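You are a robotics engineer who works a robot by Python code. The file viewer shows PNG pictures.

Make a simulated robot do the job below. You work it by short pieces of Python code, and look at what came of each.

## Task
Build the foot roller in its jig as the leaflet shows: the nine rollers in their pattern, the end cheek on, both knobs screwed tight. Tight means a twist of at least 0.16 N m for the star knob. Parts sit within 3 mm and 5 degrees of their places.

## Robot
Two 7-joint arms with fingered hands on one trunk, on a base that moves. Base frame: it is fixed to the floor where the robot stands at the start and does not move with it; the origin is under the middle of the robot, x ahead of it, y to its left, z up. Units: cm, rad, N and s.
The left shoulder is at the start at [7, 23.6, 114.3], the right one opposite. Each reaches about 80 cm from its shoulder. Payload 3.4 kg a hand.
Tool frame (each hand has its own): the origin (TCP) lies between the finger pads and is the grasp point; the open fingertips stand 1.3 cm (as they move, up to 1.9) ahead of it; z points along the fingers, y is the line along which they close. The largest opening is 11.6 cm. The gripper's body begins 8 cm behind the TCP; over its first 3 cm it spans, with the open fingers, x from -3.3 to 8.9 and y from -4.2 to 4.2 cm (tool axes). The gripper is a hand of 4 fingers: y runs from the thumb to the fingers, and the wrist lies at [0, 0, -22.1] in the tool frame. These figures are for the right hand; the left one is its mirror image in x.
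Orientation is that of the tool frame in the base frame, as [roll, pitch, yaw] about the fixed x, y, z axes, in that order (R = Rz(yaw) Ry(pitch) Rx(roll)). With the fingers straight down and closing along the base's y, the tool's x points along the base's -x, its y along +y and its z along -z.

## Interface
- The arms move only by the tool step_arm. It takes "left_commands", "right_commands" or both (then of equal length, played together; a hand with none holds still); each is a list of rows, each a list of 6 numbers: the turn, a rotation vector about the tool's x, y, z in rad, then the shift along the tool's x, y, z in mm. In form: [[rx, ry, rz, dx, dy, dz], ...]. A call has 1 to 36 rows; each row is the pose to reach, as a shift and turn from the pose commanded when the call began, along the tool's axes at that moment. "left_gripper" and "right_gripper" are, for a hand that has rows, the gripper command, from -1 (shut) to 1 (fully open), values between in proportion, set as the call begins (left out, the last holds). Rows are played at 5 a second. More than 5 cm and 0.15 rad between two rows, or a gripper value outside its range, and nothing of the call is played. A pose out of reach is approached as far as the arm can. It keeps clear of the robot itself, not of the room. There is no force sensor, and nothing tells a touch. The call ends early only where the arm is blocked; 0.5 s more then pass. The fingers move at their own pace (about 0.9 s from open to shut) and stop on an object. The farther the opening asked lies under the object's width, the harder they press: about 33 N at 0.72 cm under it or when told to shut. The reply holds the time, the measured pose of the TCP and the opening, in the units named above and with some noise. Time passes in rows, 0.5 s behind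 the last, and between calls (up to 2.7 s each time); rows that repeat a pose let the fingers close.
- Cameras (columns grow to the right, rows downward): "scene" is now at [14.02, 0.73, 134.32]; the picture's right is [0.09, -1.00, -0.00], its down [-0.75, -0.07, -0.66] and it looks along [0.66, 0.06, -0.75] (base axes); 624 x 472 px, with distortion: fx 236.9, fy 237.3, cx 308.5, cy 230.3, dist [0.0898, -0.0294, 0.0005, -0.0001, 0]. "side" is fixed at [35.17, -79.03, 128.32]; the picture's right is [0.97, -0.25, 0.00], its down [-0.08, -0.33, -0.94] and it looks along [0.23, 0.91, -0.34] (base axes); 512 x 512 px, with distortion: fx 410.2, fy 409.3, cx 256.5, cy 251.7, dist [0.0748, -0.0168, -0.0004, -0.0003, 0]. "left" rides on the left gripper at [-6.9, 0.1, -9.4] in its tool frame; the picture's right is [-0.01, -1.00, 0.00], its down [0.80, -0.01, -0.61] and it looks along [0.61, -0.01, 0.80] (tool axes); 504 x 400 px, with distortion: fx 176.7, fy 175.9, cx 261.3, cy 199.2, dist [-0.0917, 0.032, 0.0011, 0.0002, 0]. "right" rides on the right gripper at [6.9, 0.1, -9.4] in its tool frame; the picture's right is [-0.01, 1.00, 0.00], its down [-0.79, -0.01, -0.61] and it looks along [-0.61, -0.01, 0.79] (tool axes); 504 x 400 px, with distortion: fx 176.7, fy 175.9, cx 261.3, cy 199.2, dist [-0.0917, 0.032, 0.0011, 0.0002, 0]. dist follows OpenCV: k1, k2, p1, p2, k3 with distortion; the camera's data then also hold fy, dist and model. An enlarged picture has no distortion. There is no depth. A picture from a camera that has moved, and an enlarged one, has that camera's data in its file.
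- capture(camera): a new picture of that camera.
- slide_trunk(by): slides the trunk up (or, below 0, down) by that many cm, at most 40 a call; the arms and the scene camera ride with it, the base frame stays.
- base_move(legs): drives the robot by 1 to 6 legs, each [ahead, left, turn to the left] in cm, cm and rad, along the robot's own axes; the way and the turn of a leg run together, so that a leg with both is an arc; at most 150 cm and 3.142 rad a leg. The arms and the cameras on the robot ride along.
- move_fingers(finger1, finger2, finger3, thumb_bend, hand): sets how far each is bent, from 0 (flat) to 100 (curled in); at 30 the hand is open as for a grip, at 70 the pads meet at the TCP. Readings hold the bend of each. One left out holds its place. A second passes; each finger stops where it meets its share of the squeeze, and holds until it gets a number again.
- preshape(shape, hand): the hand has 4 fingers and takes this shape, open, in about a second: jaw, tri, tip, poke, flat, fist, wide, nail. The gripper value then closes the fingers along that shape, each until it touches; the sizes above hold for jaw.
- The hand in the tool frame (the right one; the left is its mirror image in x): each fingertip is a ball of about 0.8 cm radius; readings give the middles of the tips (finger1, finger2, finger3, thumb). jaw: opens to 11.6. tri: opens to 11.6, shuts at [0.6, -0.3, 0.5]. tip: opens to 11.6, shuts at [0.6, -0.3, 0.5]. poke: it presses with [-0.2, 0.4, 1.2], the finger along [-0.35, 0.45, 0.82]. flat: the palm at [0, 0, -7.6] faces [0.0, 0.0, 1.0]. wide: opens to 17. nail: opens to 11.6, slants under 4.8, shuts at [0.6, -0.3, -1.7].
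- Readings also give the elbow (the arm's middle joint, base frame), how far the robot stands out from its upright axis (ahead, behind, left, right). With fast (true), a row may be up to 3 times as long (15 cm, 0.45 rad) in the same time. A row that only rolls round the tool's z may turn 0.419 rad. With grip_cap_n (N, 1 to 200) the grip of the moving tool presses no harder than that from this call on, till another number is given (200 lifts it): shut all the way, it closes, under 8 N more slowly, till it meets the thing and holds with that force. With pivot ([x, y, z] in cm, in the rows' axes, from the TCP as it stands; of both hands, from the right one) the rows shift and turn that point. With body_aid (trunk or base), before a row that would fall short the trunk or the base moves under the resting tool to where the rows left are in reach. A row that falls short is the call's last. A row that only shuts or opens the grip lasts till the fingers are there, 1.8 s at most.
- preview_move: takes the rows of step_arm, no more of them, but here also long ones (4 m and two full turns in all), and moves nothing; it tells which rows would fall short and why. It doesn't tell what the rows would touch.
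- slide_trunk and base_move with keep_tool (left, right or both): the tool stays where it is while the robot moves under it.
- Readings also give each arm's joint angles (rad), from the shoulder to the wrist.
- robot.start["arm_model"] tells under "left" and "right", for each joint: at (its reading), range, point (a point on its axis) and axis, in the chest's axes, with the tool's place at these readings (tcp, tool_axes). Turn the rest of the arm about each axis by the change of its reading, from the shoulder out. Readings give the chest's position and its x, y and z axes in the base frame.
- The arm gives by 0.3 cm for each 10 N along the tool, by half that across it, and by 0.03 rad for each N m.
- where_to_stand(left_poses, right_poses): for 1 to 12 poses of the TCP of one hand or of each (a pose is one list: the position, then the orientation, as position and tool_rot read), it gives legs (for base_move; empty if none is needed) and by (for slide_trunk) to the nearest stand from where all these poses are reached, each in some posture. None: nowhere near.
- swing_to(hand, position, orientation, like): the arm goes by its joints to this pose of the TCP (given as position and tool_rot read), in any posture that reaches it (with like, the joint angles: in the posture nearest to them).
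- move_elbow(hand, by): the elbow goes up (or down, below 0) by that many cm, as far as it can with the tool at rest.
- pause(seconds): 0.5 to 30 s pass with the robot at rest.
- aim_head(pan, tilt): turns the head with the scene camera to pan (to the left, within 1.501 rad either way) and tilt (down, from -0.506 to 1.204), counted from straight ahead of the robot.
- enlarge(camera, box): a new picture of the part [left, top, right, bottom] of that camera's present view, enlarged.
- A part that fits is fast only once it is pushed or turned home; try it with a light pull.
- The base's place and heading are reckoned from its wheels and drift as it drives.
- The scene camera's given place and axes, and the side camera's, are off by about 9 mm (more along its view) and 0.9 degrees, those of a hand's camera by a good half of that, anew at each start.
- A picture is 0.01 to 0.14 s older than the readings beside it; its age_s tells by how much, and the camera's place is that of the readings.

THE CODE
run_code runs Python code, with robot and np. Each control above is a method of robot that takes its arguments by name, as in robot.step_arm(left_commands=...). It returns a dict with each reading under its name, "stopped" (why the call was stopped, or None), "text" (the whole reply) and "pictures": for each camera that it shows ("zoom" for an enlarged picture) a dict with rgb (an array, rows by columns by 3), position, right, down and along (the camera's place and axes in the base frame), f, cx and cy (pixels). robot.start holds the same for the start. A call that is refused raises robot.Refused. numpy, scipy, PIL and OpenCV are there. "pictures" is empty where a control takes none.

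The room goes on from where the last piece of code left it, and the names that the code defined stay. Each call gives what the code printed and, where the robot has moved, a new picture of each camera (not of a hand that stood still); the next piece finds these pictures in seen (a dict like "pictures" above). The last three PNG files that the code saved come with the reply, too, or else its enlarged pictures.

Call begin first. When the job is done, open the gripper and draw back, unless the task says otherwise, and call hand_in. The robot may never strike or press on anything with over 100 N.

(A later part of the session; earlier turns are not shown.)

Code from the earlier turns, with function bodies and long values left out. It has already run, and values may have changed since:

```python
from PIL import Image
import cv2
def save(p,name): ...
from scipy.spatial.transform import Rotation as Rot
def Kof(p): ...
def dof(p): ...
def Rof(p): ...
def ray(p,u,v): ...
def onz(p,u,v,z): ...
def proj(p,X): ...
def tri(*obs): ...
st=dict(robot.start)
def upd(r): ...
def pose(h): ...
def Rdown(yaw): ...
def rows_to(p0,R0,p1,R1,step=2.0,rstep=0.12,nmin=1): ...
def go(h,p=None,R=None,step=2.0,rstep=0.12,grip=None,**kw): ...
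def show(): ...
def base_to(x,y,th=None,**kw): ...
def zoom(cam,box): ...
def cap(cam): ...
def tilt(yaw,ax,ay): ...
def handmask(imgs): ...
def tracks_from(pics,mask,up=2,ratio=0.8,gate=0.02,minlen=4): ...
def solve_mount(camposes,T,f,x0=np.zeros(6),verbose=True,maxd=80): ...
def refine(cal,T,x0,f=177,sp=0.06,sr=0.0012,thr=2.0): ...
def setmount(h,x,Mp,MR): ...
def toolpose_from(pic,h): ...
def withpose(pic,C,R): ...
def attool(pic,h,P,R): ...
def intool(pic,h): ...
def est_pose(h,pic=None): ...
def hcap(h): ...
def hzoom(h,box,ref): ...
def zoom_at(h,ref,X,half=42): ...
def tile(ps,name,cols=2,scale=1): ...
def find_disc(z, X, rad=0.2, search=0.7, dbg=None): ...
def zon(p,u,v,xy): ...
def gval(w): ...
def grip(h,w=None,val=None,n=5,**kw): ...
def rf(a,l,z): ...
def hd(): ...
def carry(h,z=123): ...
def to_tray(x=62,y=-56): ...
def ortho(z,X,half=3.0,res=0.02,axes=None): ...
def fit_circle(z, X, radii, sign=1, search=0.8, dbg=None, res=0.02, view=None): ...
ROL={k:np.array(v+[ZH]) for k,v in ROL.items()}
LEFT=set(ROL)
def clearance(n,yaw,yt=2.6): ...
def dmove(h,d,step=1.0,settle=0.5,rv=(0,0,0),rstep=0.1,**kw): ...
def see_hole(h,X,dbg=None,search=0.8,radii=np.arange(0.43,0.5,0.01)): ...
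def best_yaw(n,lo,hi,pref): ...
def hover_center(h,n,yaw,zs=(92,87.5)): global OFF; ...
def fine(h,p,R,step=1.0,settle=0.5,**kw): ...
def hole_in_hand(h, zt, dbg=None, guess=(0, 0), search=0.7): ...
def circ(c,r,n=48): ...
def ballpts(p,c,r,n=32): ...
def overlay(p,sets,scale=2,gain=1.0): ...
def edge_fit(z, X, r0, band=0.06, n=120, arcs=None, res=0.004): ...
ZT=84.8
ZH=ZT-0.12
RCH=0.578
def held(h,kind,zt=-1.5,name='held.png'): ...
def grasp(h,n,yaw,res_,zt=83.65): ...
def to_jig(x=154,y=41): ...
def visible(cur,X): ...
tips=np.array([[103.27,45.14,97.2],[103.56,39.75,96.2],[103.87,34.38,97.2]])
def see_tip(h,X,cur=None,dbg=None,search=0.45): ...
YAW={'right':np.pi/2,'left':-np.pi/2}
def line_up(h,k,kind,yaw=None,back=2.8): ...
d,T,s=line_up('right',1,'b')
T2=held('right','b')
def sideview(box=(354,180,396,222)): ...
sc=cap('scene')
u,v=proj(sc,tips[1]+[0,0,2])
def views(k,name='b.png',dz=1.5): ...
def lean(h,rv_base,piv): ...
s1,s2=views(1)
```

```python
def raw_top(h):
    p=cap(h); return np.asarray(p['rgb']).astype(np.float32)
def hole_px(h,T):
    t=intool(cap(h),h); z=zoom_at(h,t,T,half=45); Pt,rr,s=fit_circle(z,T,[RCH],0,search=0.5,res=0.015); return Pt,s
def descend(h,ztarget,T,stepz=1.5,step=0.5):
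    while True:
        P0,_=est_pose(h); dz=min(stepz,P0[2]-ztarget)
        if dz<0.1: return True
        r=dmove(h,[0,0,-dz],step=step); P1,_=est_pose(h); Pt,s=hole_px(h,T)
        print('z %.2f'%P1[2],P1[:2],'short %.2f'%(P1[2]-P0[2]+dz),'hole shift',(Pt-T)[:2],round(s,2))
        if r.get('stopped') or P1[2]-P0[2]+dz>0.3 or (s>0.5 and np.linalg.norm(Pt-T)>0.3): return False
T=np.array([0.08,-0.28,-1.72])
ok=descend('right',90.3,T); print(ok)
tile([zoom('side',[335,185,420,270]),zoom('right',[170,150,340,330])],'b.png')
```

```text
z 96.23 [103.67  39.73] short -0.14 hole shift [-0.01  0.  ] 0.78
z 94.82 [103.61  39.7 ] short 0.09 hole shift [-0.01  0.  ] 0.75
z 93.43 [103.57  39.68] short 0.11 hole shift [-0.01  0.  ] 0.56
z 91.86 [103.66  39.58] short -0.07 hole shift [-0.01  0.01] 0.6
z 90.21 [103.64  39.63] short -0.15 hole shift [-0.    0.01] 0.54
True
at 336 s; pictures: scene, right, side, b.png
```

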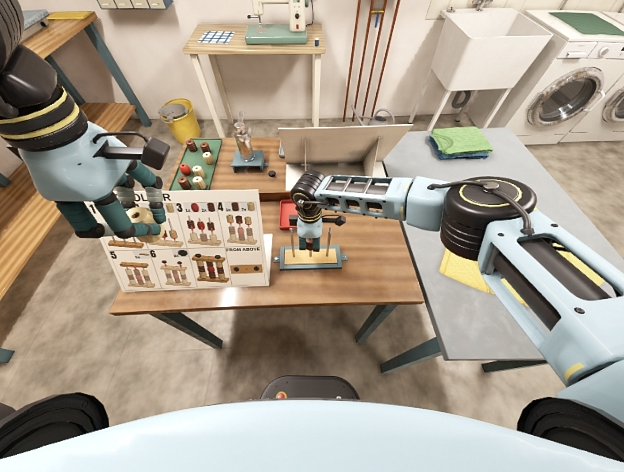

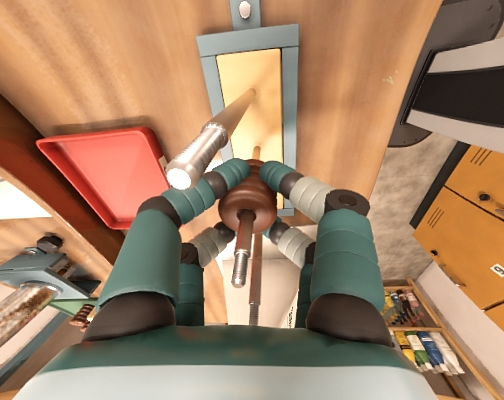

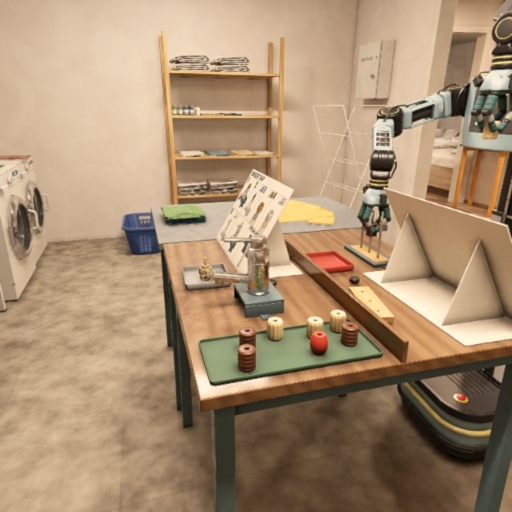

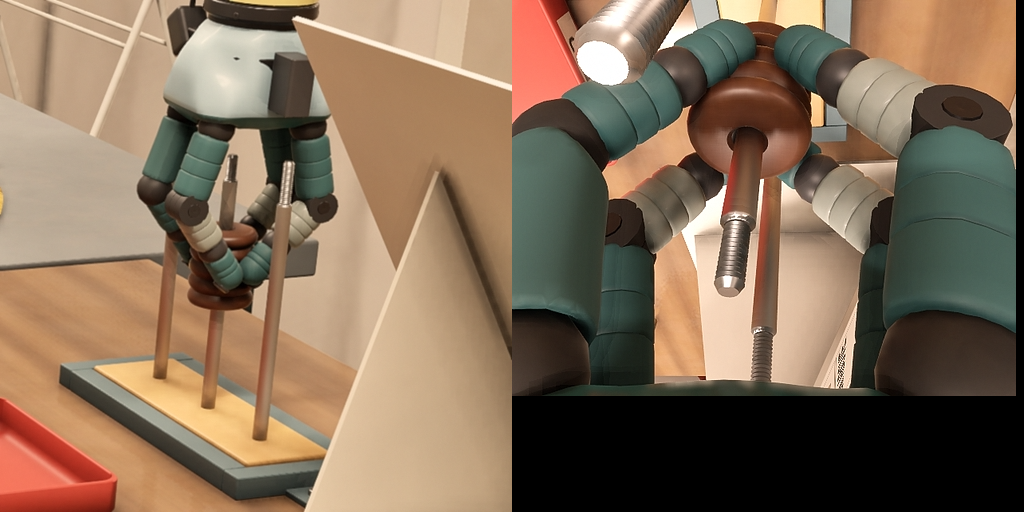

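```python
def release(h,w=3.7,up=103):
    r=grip(h,w,n=6); P,_=est_pose(h); r=dmove(h,[0,0,up-P[2]],step=1.5,settle=0); return r
r=release('right')
r=go('right',[106,46,116],Rdown(np.pi/2),step=2.5); r=go('right',rf(36,-25,122),Rdown(np.pi/2),step=3)
tile([zoom('side',[335,195,420,280])],'b.png',cols=1)
print(held('left','c'),st['left_fingertips'])
```

```text
by flat [ 0.09  0.02 -1.38] 108
  by chamfer [ 0.08  0.02 -1.38] 90
[ 0.08  0.02 -1.38] [[-1.92, 0.99, 0.3], [1.95, 0.91, 0.31], [1.93, -0.91, 0.35], [-1.89, -0.86, 0.32]]
at 345 s; pictures: scene, right, side, b.png, held.png
```

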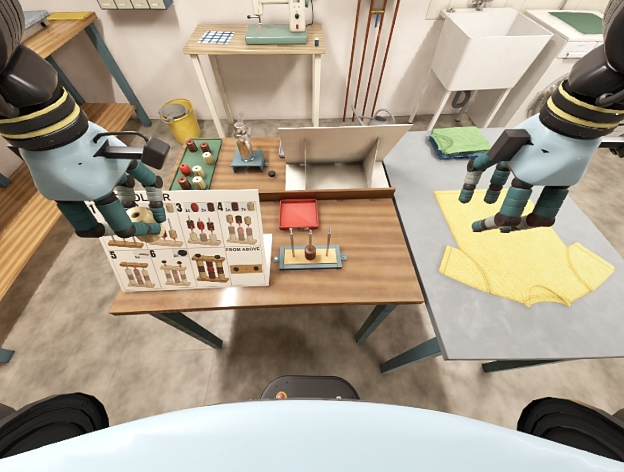

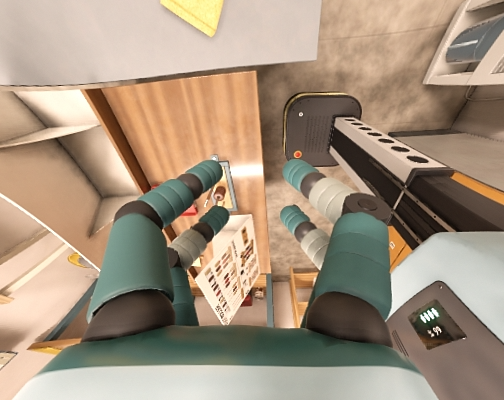

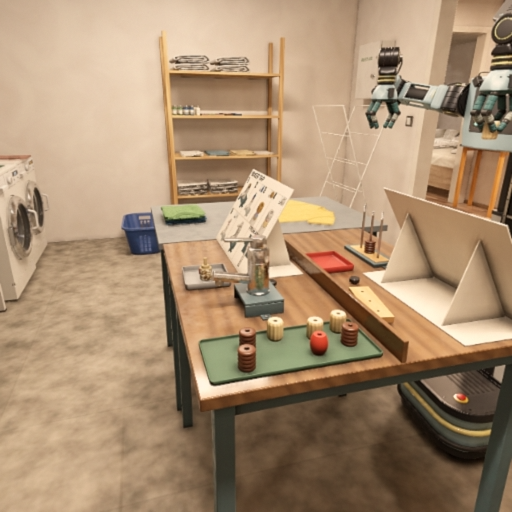

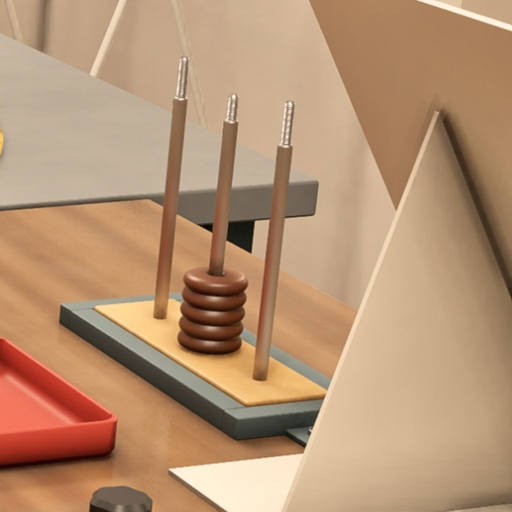

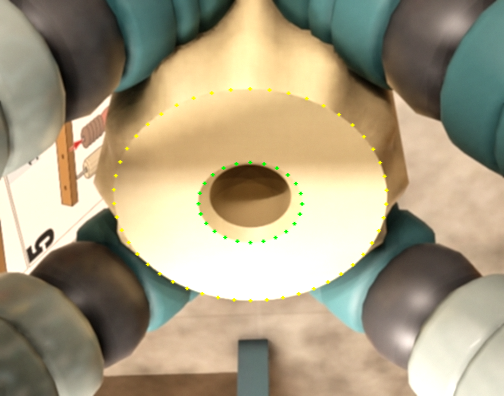

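```python
r=go('left',[108,42,120],Rdown(YAW['left']),step=2.5)
d,T,s=line_up('left',0,'c')
if s>0.6:
    r=dmove('left',[d[0],d[1],0],step=1.0,settle=0); r=dmove('left',[0,0,d[2]+0.5],step=1.0); print(est_pose('left')[0])
    s1,s2=views(0)
show()
```

```text
by flat [ 0.06  0.04 -1.42] 115
  by chamfer [ 0.08  0.04 -1.4 ] 90
held [ 0.07  0.04 -1.41] tips [[-1.92, 0.99, 0.3], [1.91, 1.01, 0.28], [1.93, -0.91, 0.35], [-1.89, -0.86, 0.32]]
tip [103.18  45.14  97.2 ] 0.19 0.67 rot err [ 3.16  1.08 -0.62]
to go [-0.04  2.96 -1.52]
[103.25  45.25 100.68]
clock 357.4
left_position [103.27, 45.23, 100.74]
left_tool_rot [3.14, 0.005, -1.571]
left_grip_width 1.09
left_joint angles [1.477, -0.003, -1.681, 1.103, -1.607, 1.422, -2.049]
left_elbow [119.73, 19.54, 127.34]
right_position [117.39, 66.13, 121.99]
right_tool_rot [3.14, 0.001, 1.57]
right_grip_width 3.64
right_joint angles [1.887, 1.23, -1.415, 2.18, -1.215, 1.874, 1.031]
right_elbow [134.68, 89.04, 134.2]
robot x, y, heading [153.87, 41.54, -3.121]
stands out [55.8, 26.3, 28.8, 55.3]
chest position [153.46, 41.23, 130.18]
trunk travel left (down, up) [-80.7, 13.3]
at 357 s; pictures: scene, left, side, held.png, a.png, b.png
```

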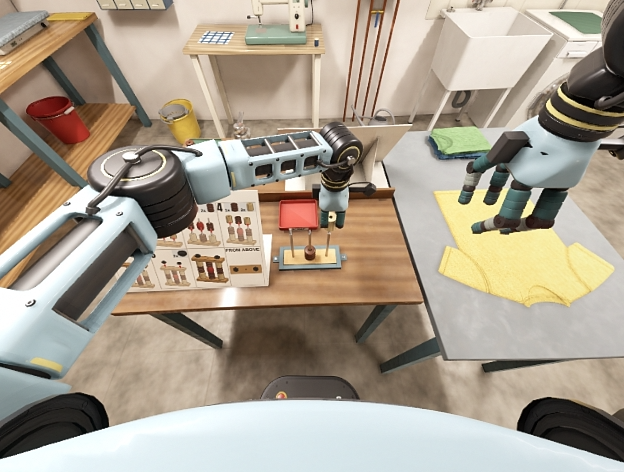

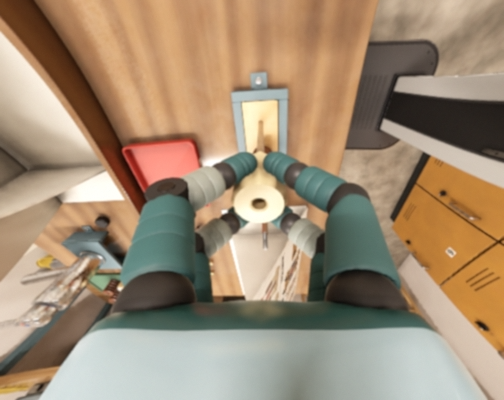

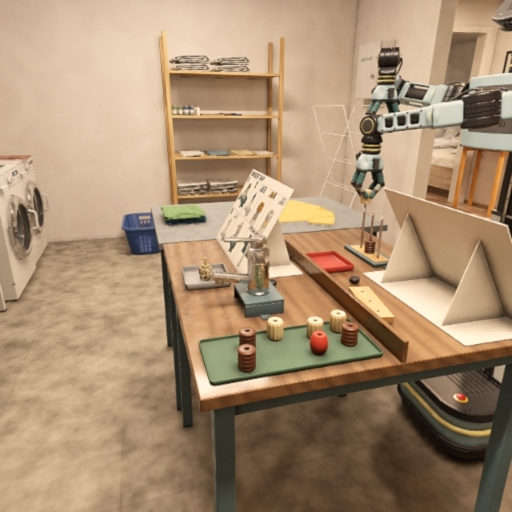

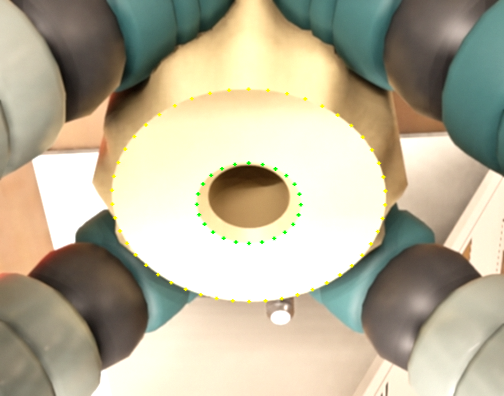

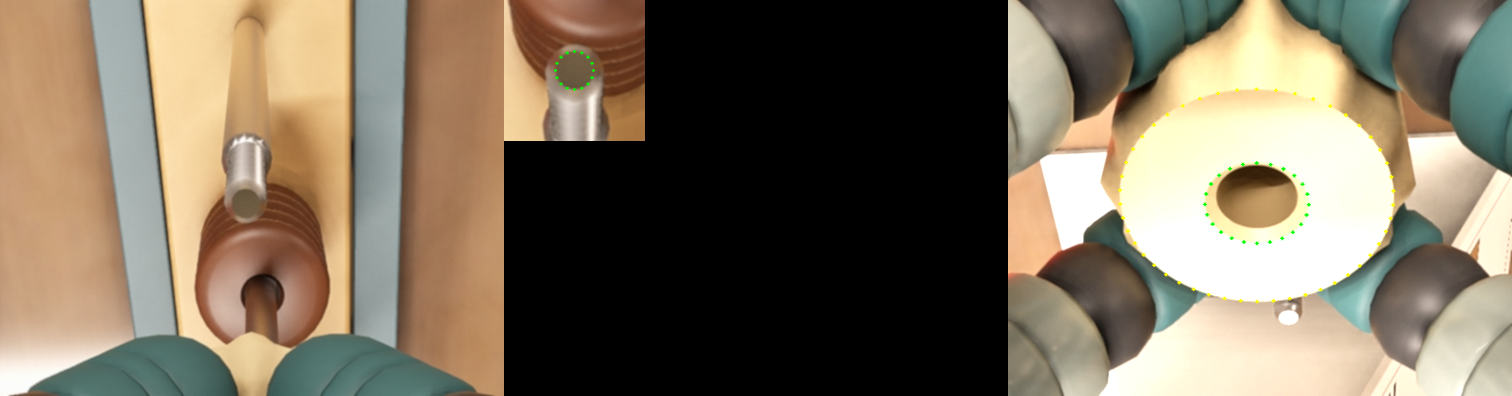

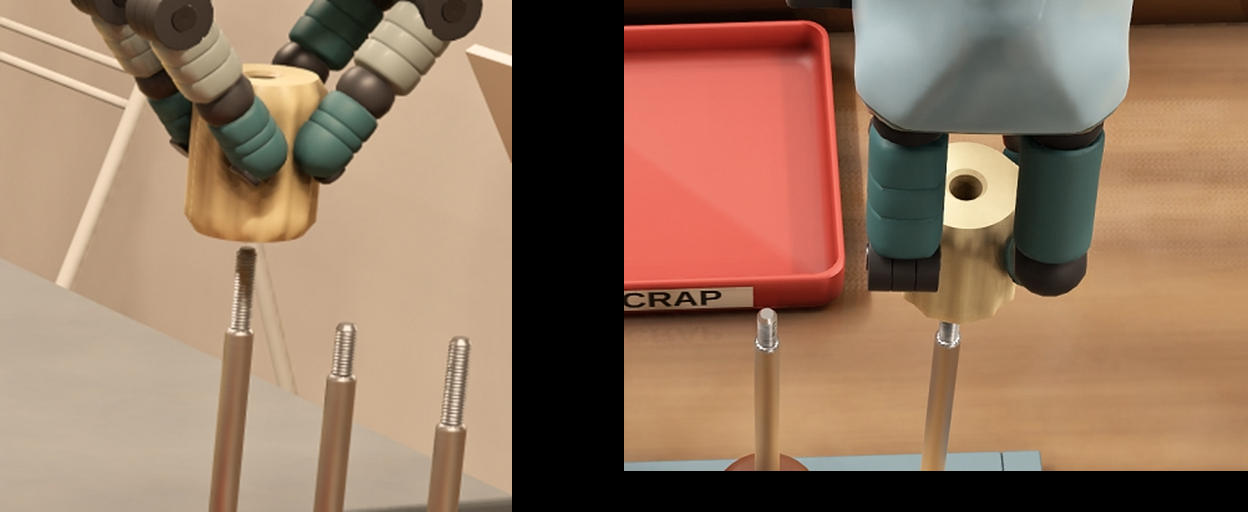

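```python
r=dmove('left',[-0.08,-0.08,0],settle=0)
ok=descend('left',90.4,T); print(ok)
tile([zoom('side',[335,185,420,270]),zoom('left',[170,150,340,330])],'b.png')
```

```text
z 99.10 [103.22  45.25] short -0.09 hole shift [0.01 0.01] 0.82
z 97.57 [103.13  45.19] short -0.03 hole shift [0.01 0.01] 0.82
z 96.17 [103.08  45.25] short 0.10 hole shift [ 0.   -0.01] 0.8
z 94.77 [103.19  45.23] short 0.10 hole shift [-0.02 -0.01] 0.68
z 93.13 [103.24  45.24] short -0.14 hole shift [-0.01 -0.01] 0.64
z 91.59 [103.16  45.15] short -0.04 hole shift [-0.   -0.01] 0.61
z 90.41 [103.24  45.23] short 0.01 hole shift [-0.01 -0.01] 0.61
True
at 371 s; pictures: scene, left, side, b.png
```

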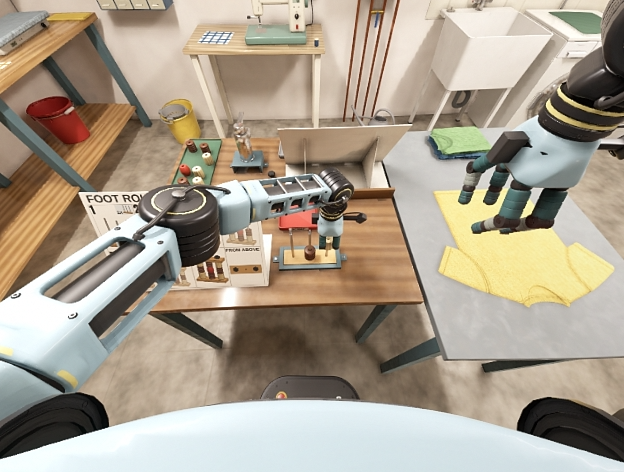

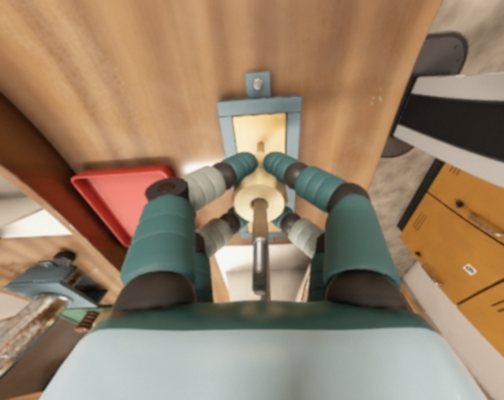

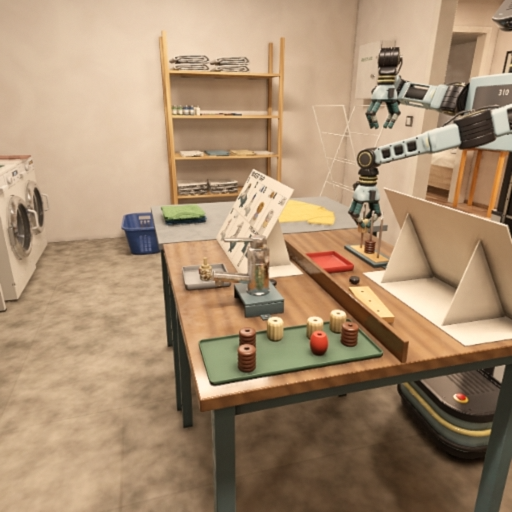

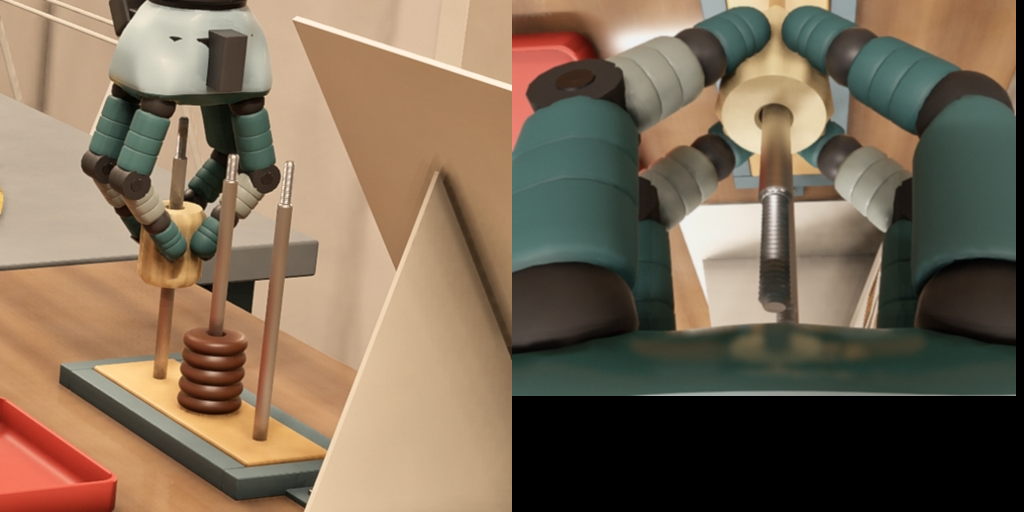

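```python
r=release('left',up=106)
r=go('left',[106,44,120],Rdown(YAW['left']),step=2.5)
carry('left'); carry('right')
tile([zoom('side',[335,195,420,280])],'b.png',cols=1)
r=to_tray()
r=go('left',rf(30,25,123),step=3)
r=go('right',[66,-12,108],Rdown(0),step=2.5); r=go('right',[61,-10,102],Rdown(0),step=2); upd(robot.pause(seconds=0.5))
cur=hcap('right'); z=hzoom('right',[170,15,340,185],cur)
Image.fromarray(overlay(z,[np.array([ROL[n] for n in LEFT])],scale=2)).save('a.png')
```

```text
[62.0, -55.48, 1.569]
at 405 s; pictures: scene, right, left, side, b.png, a.png
```

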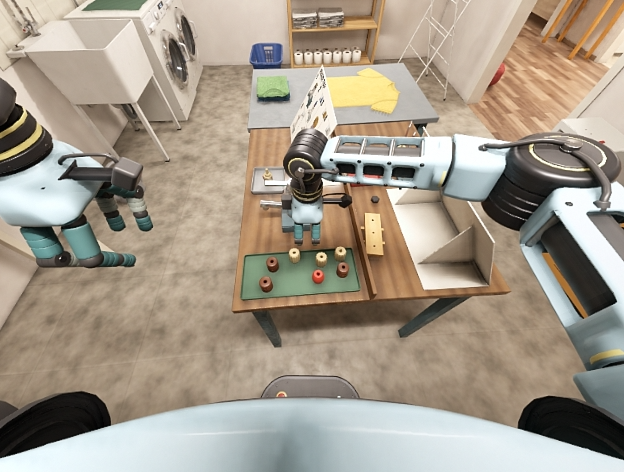

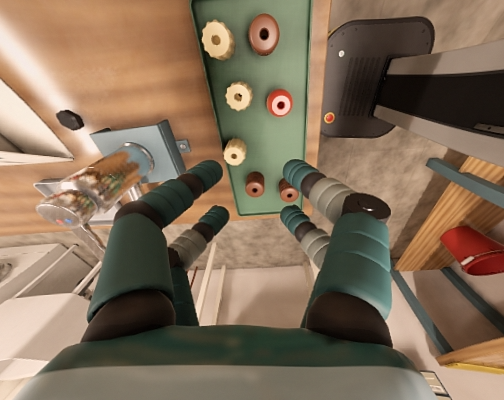

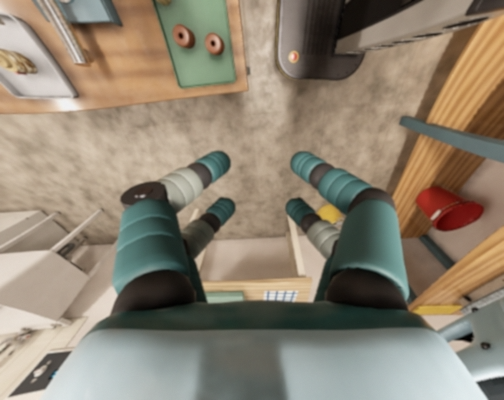

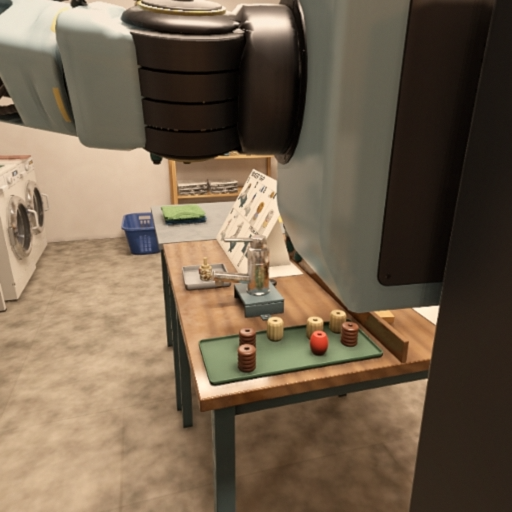

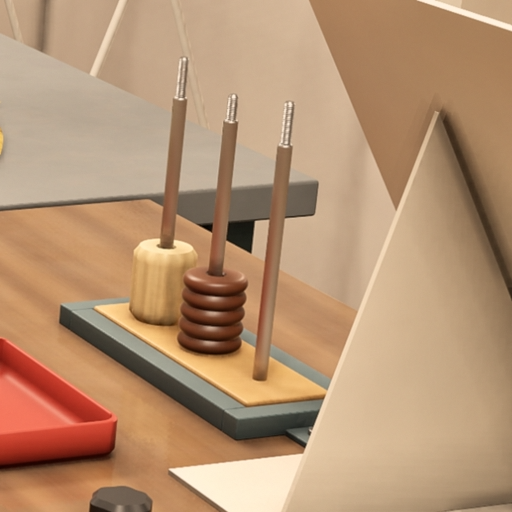

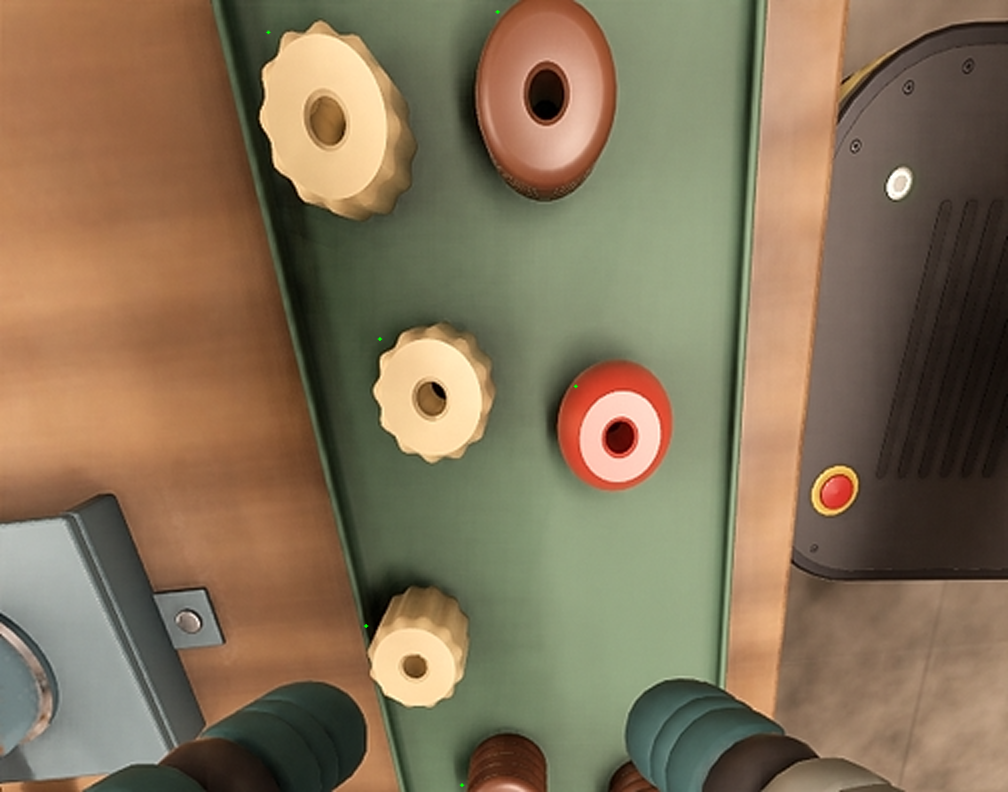

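```python
def register_tray(cur,search=2.6):
    A=[];B=[];dbg=[]
    for n in sorted(LEFT):
        u,v=proj(cur,ROL[n])
        if not(25<v<160): continue
        z=zoom_at('right',cur,ROL[n],half=55); Pt,rr,s=fit_circle(z,ROL[n],[0.46],1,search=search,dbg=dbg,view=2.2)
        print(n,Pt-ROL[n],round(s,2))
        if s>0.7: A.append(ROL[n][:2]); B.append(Pt[:2])
    tile(dbg,'reg.png',cols=6)
    A=np.array(A);B=np.array(B); a=A-A.mean(0); b=B-B.mean(0)
    th=np.arctan2((a[:,0]*b[:,1]-a[:,1]*b[:,0]).sum(),(a*b).sum()) if len(A)>1 else 0
    M=np.array([[np.cos(th),-np.sin(th)],[np.sin(th),np.cos(th)]]); e=np.abs(a@M.T-b).max(); print('turn',th,'err',e)
    if e<0.3:
        for n in ROL: ROL[n]=np.r_[M@(ROL[n][:2]-A.mean(0))+B.mean(0),ZH]
    return e<0.3
ok=register_tray(cur)
if ok:
    print(best_yaw('c3',-0.8,2.0,0))
    res_=hover_center('right','c3',0.0); print(res_)
    if res_ is not None and np.abs(res_[0][:2]).max()<0.5: T=grasp('right','c3',0.0,res_,zt=83.75)
```

```text
c2 [-1.53 -1.38  0.  ] 0.88
c3 [-1.58 -1.6   0.  ] 0.9
red [-1.39 -1.42  0.  ] 0.88
turn 0.02556068249168133 err 0.004660972020292142
(0.0, 2.12)
hole [56.62 -5.78 84.68] 0.5 0.69 tool [56.46 -5.74 92.03] rot err [ 2.19 -0.3  -0.39]
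hole [56.53 -5.65 84.68] 0.5 0.49 tool [56.61 -5.67 87.63] rot err [-1.87  0.52 -0.97]
weak
None
at 410 s; pictures: scene, right, side, reg.png, dbg.png
```

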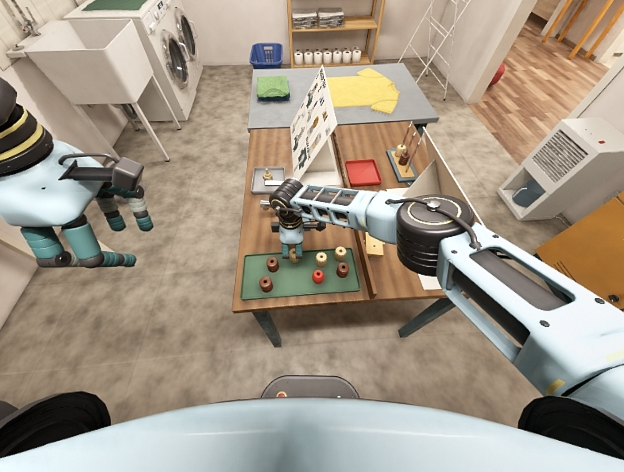

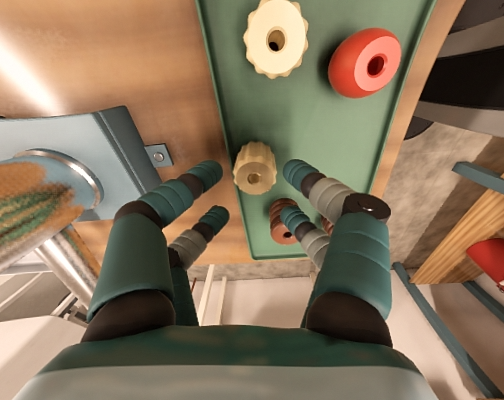

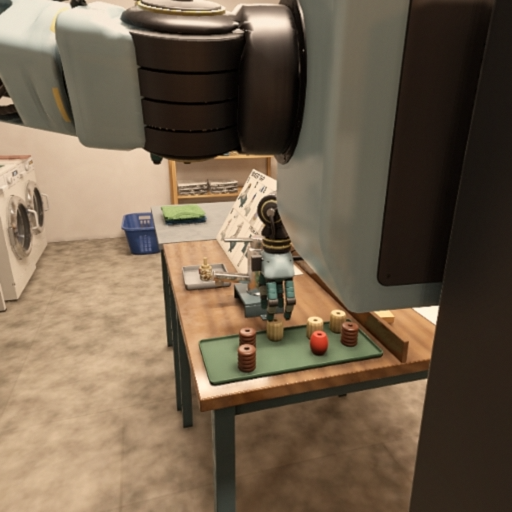

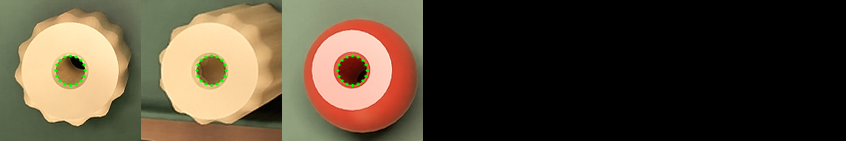

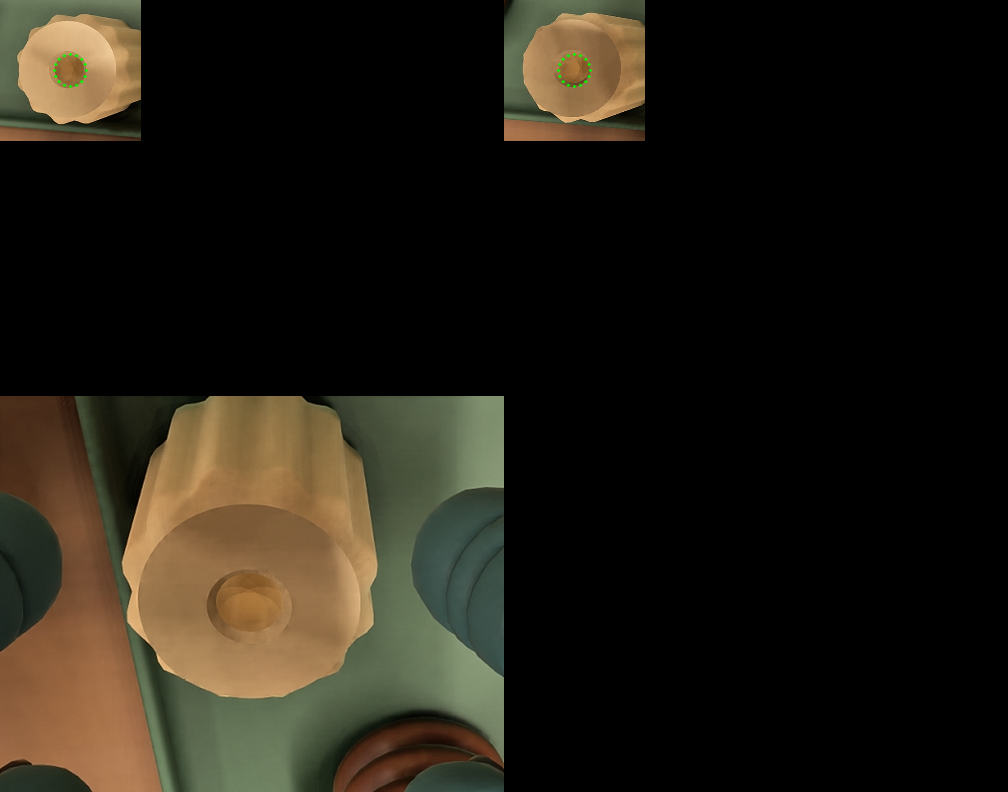

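```python
def top_fit(z,X,kind,search=0.8,scales=(1.0,),res=0.015):
    radii=[RCH]+{'c':[1.518],'r':[1.251],'b':[]}[kind[0]]
    half=search+max(radii)*max(scales)+0.2
    im,n=ortho(z,X,half,res); f=cv2.GaussianBlur(im.astype(np.float32),(0,0),1.2)
    gx=np.stack([cv2.Sobel(f[...,k],cv2.CV_32F,1,0)/8 for k in range(3)],-1); gy=np.stack([cv2.Sobel(f[...,k],cv2.CV_32F,0,1)/8 for k in range(3)],-1)
    k=(gx**2+gy**2).argmax(2)[...,None]; gx=np.take_along_axis(gx,k,2)[...,0]; gy=np.take_along_axis(gy,k,2)[...,0]
    m=np.hypot(gx,gy)+1e-6; w=m/(m+1.0); cx,cy=gx/m,gy/m; A=(w*(cx*cx-cy*cy)).astype(np.float32); B=(w*2*cx*cy).astype(np.float32)
    Y,Xg=np.mgrid[:2*n+1,:2*n+1]; best=None
    for sc_ in scales:
        N=int(max(radii)*sc_/res+3); yy,xx=np.mgrid[-N:N+1,-N:N+1]; d=np.hypot(xx,yy)+1e-9; ring=0
        for r in radii:
            q=np.exp(-(d-r*sc_/res)**2/2/0.8**2); ring=ring+q/q.sum()/len(radii)
        ux,uy=xx/d,yy/d
        sc=cv2.filter2D(A,-1,(ring*(ux*ux-uy*uy)).astype(np.float32))+cv2.filter2D(B,-1,(ring*2*ux*uy).astype(np.float32))
        s2=np.where((Xg-n)**2+(Y-n)**2>(search/res)**2,-9,sc); j,i=np.unravel_index(s2.argmax(),sc.shape)
        if best is None or sc[j,i]>best[0]:
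            pk=lambda a,b,c: float(np.clip(0.5*(a-c)/(a-2*b+c-1e-9),-1,1))
            best=(float(sc[j,i]),i+pk(*sc[j,i-1:i+2]),j+pk(*sc[j-1:j+2,i]),sc_)
    s,i,j,sc_=best; Pt=np.array(X,float)+[(i-n)*res,(j-n)*res,0]; C=z['position']; T=C+(Pt-C)/sc_
    return T,s,[circ(T,r,32) for r in radii]
def held(h,kind,zt=-1.4,name='held.png'):
    t=intool(cap(h),h); X=np.array([0,0,zt],float); z=zoom_at(h,t,X,half=45)
    T,s,sets=top_fit(z,X,kind,search=1.0,scales=np.arange(0.92,1.09,0.01))
    T,s,sets=top_fit(z,T,kind,search=0.15,scales=np.arange(0.985,1.016,0.003),res=0.01)
    if kind[0]=='b': sets.append(circ(T+[0,0,0.42],1.79))
    Image.fromarray(overlay(z,sets,scale=1,gain=1.3)).save(name); print('  held score',round(s,2)); return T
def hover_center(h,n,yaw,zs=(92,87.8)):
    X=ROL[n].copy(); X[2]=ZT; dbg=[]
    P0=pose(h)[0]
    if P0[2]>93:
        r=go(h,[X[0],X[1],min(max(P0[2],96),102)],Rdown(yaw),grip=gval(3.7),step=2.5)
        if r.get('stopped'): return None
    for k,zz in enumerate(zs):
        r=go(h,[X[0],X[1],zz],Rdown(yaw),step=1.5); upd(robot.pause(seconds=0.5))
        cur=hcap(h); z=zoom_at(h,cur,X); Pt,s,sets=top_fit(z,X,n,search=0.8); dbg.append(overlay(z,sets,scale=1))
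        P,R=cur['tool']; print('hole',Pt,round(s,2),'tool',P,'rot err',Rot.from_matrix(Rdown(yaw).T@R).as_rotvec()*1000)
        if s<0.4 or r.get('stopped'): tile(dbg,'dbg.png'); print('weak'); return None
        X=Pt
    tile(dbg,'dbg.png',cols=2)
    return X-P,P
res_=hover_center('right','c3',0.0,zs=(87.8,)); print(res_)
if res_ is not None and np.abs(res_[0][:2]).max()<0.5: T=grasp('right','c3',0.0,res_,zt=83.75)
```

```text
hole [56.59 -5.81 84.8 ] 0.74 tool [56.65 -5.81 87.74] rot err [-2.11  2.11 -1.53]
(array([-0.07,  0.  , -2.94]), array([56.65, -5.81, 87.74]))
at [56.49 -5.81 83.72] [ 1.19  2.41 -2.31]
1.08 [[1.86, 1.14, 0.26], [-1.94, 1.31, 0.37], [-1.88, -0.96, 0.29], [2.04, -0.91, 0.23]]
1.04 [[1.86, 1.14, 0.26], [-1.94, 1.31, 0.37], [-1.88, -0.96, 0.29], [2.04, -0.91, 0.23]]
  held score 0.82
held [-0.11  0.1  -1.24]
at 418 s; pictures: scene, right, side, dbg.png, held.png
```

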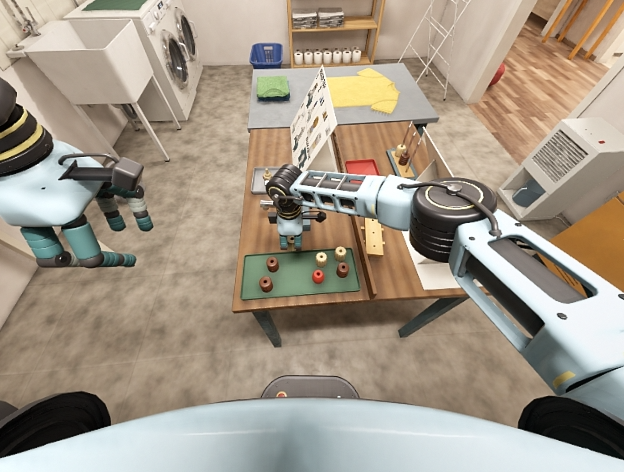

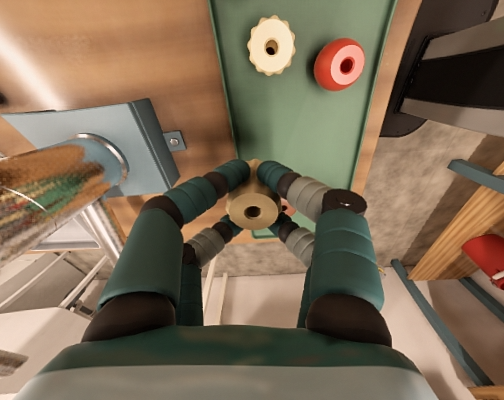

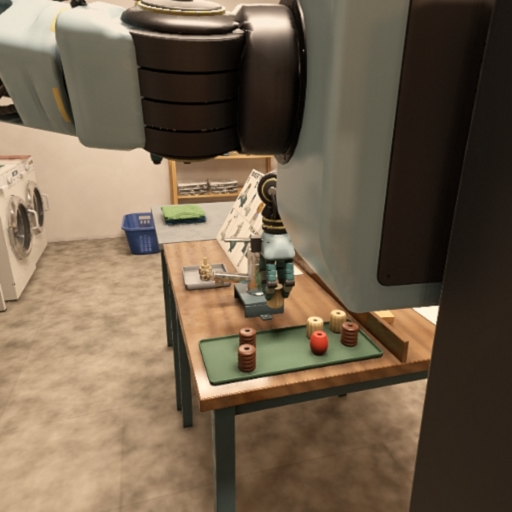

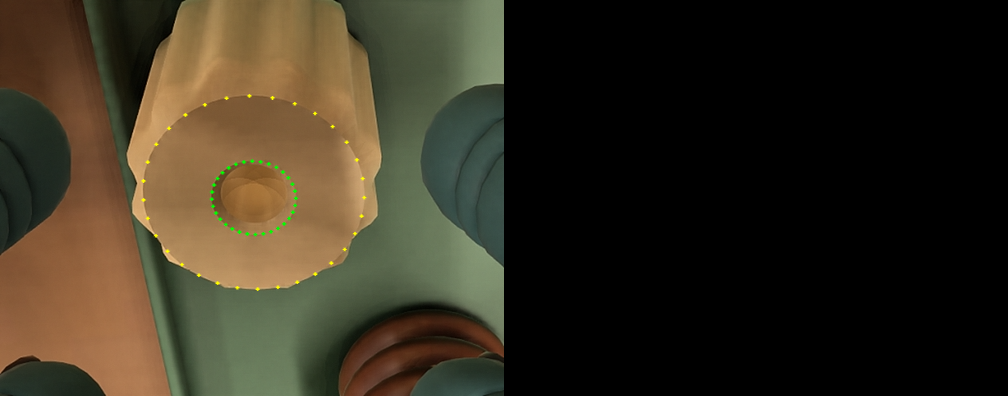

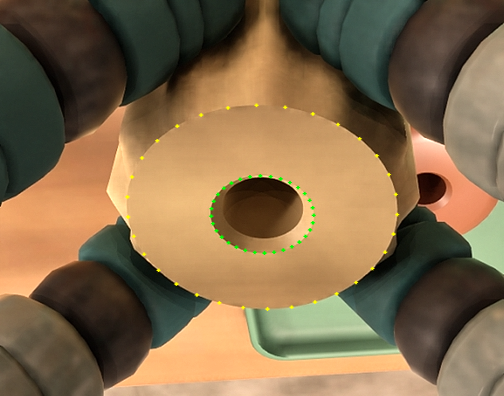

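```python
def grasp(h,n,yaw,res_,zt=83.65,capn=15):
    d,P=res_
    r=fine(h,[P[0]+d[0],P[1]+d[1],zt],Rdown(yaw)); P,R=est_pose(h); print('at',P,Rot.from_matrix(Rdown(yaw).T@R).as_rotvec()*1000)
    if r.get('stopped'): return
    r=grip(h,val=-1,n=9,grip_cap_n=capn); print(st[h+'_grip_width'],st[h+'_fingertips'])
    r=dmove(h,[0,0,8],step=1.0); print(st[h+'_grip_width'],st[h+'_fingertips'])
    LEFT.discard(n); T=held(h,n,zt=zt-ZT-0.15); print('held',T); return T
carry('right'); r=go('right',rf(33,-22,123),step=3)
y,c=best_yaw('b4',np.pi-0.7,np.pi+1.8,np.pi); print(y,c)
res_=hover_center('left','b4',y); print(res_)
if res_ is not None and np.abs(res_[0][:2]).max()<0.5: T=grasp('left','b4',y,res_,zt=83.5,capn=9)
```

```text
4.14 1.57
hole [ 48.55 -15.51  84.8 ] 0.8 tool [ 48.55 -15.41  92.05] rot err [-0.2   2.4  -1.95]
hole [ 48.61 -15.49  84.8 ] 0.71 tool [ 48.54 -15.35  87.94] rot err [ 0.27  3.26 -0.87]
(array([ 0.07, -0.14, -3.14]), array([ 48.54, -15.35,  87.94]))
at [ 48.61 -15.43  83.38] [-3.55 -1.82 -1.91]
1.41 [[-1.83, 1.06, 0.22], [1.9, 1.32, 0.37], [1.89, -1.15, 0.35], [-1.87, -1.2, 0.29]]
1.42 [[-1.83, 1.06, 0.22], [1.98, 1.14, 0.25], [1.89, -1.15, 0.35], [-1.87, -1.2, 0.29]]
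  held score 0.71
held [ 0.02 -0.06 -1.54]
at 442 s; pictures: scene, right, left, side, dbg.png, held.png
```

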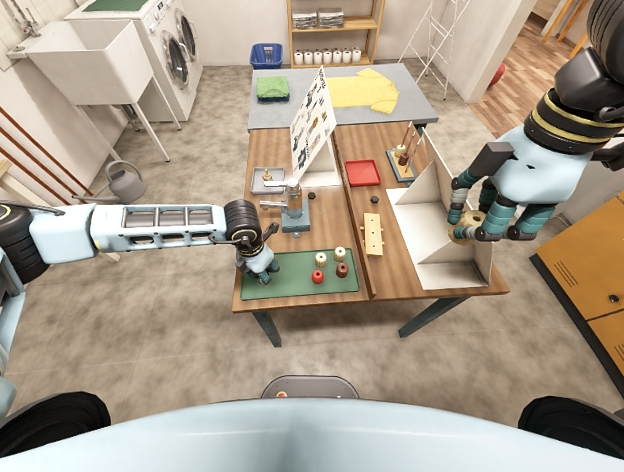

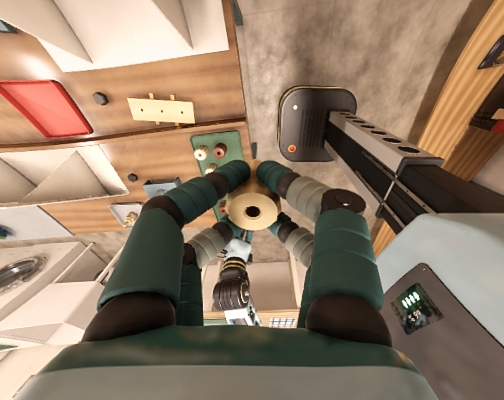

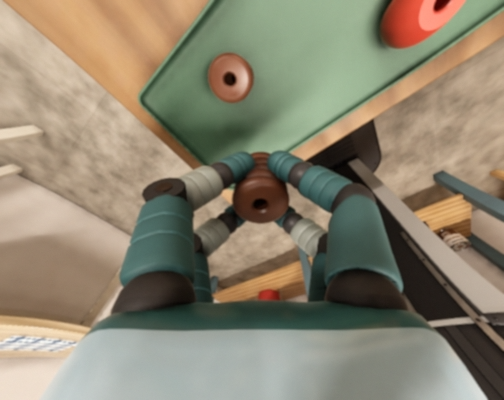

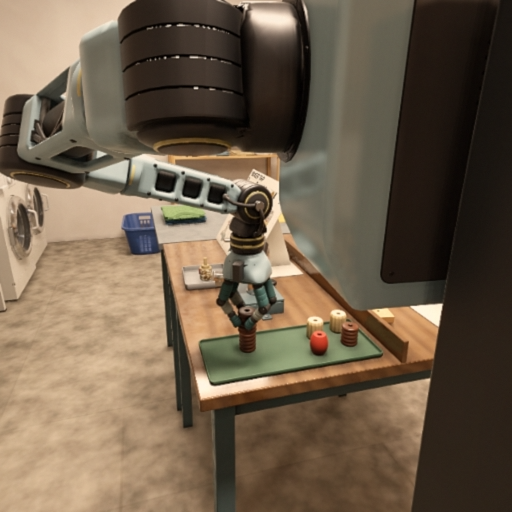

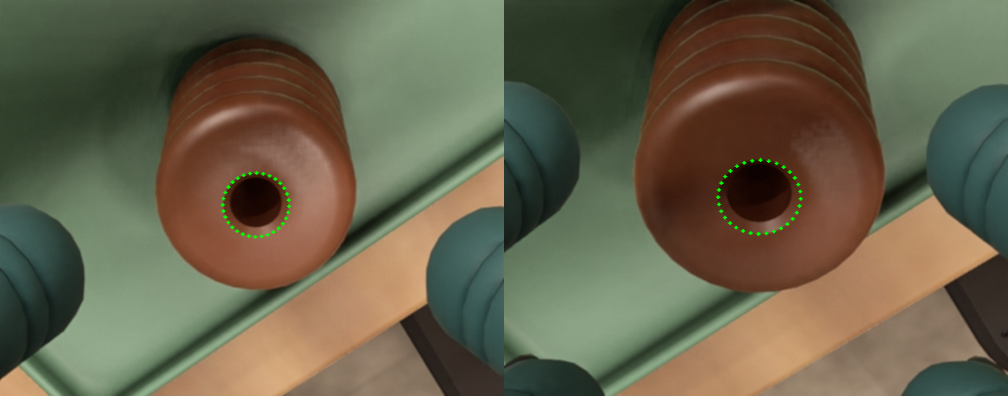

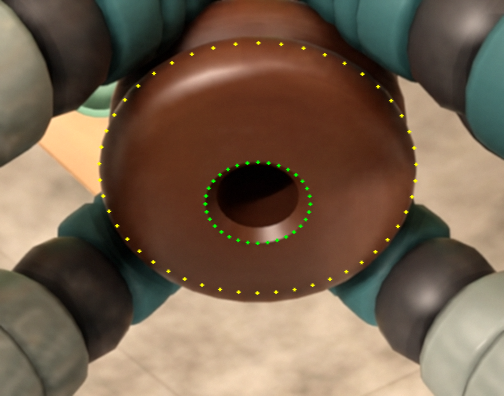

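```python
ROL0={'c1':[72.89,-4.03],'b3':[51.34,-7.18]}
def Wtray():
    a=np.array(ROL0['c1'])-ROL0['b3']; b=(ROL['c1']-ROL['b3'])[:2]; th=np.arctan2(b[1],b[0])-np.arctan2(a[1],a[0])
    M=np.array([[np.cos(th),-np.sin(th)],[np.sin(th),np.cos(th)]]); return M,ROL['c1'][:2]-M@ROL0['c1'],th
TIP0=np.array([[103.27,45.14,97.2],[103.56,39.75,96.2],[103.87,34.38,97.2]])   # in the frame of the first tray visit (about)
def way(pts):
    M,t,th=Wtray()
    for x,y,a in pts:
        p=M@[x,y]+t; r=base_to(p[0],p[1],a+th)
        if r.get('stopped'): return r
    print(st['robot x, y, heading']); return r
def to_jig(x=152.5,y=41.5): return way([(100,-62,np.pi/2),(100,-62,np.pi),(162,-62,np.pi),(x,y,np.pi+0.03)])
def to_tray(x=62,y=-56): return way([(162,-62,np.pi),(100,-62,np.pi),(100,-62,np.pi/2),(x,y,np.pi/2)])
carry('left'); carry('right')
r=to_jig()
M,t,th=Wtray(); tips=np.c_[TIP0[:,:2]@M.T+t,TIP0[:,2]]; print(tips)
r=go('left',rf(33,24,123),step=3)
r=go('right',[tips[1,0]+0.5,tips[1,1]-4.5,114],Rdown(np.pi/2+th+0.05),step=2.5); upd(robot.pause(seconds=0.5))
cur=hcap('right'); z=hzoom('right',[190,30,320,165],cur)
Image.fromarray(overlay(z,[tips],scale=2)).save('a.png')
```

```text
[149.92, 42.18, -3.077]
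[[100.43  44.67  97.2 ]
 [100.86  39.29  96.2 ]
 [101.3   33.93  97.2 ]]
at 475 s; pictures: scene, right, left, side, a.png
```

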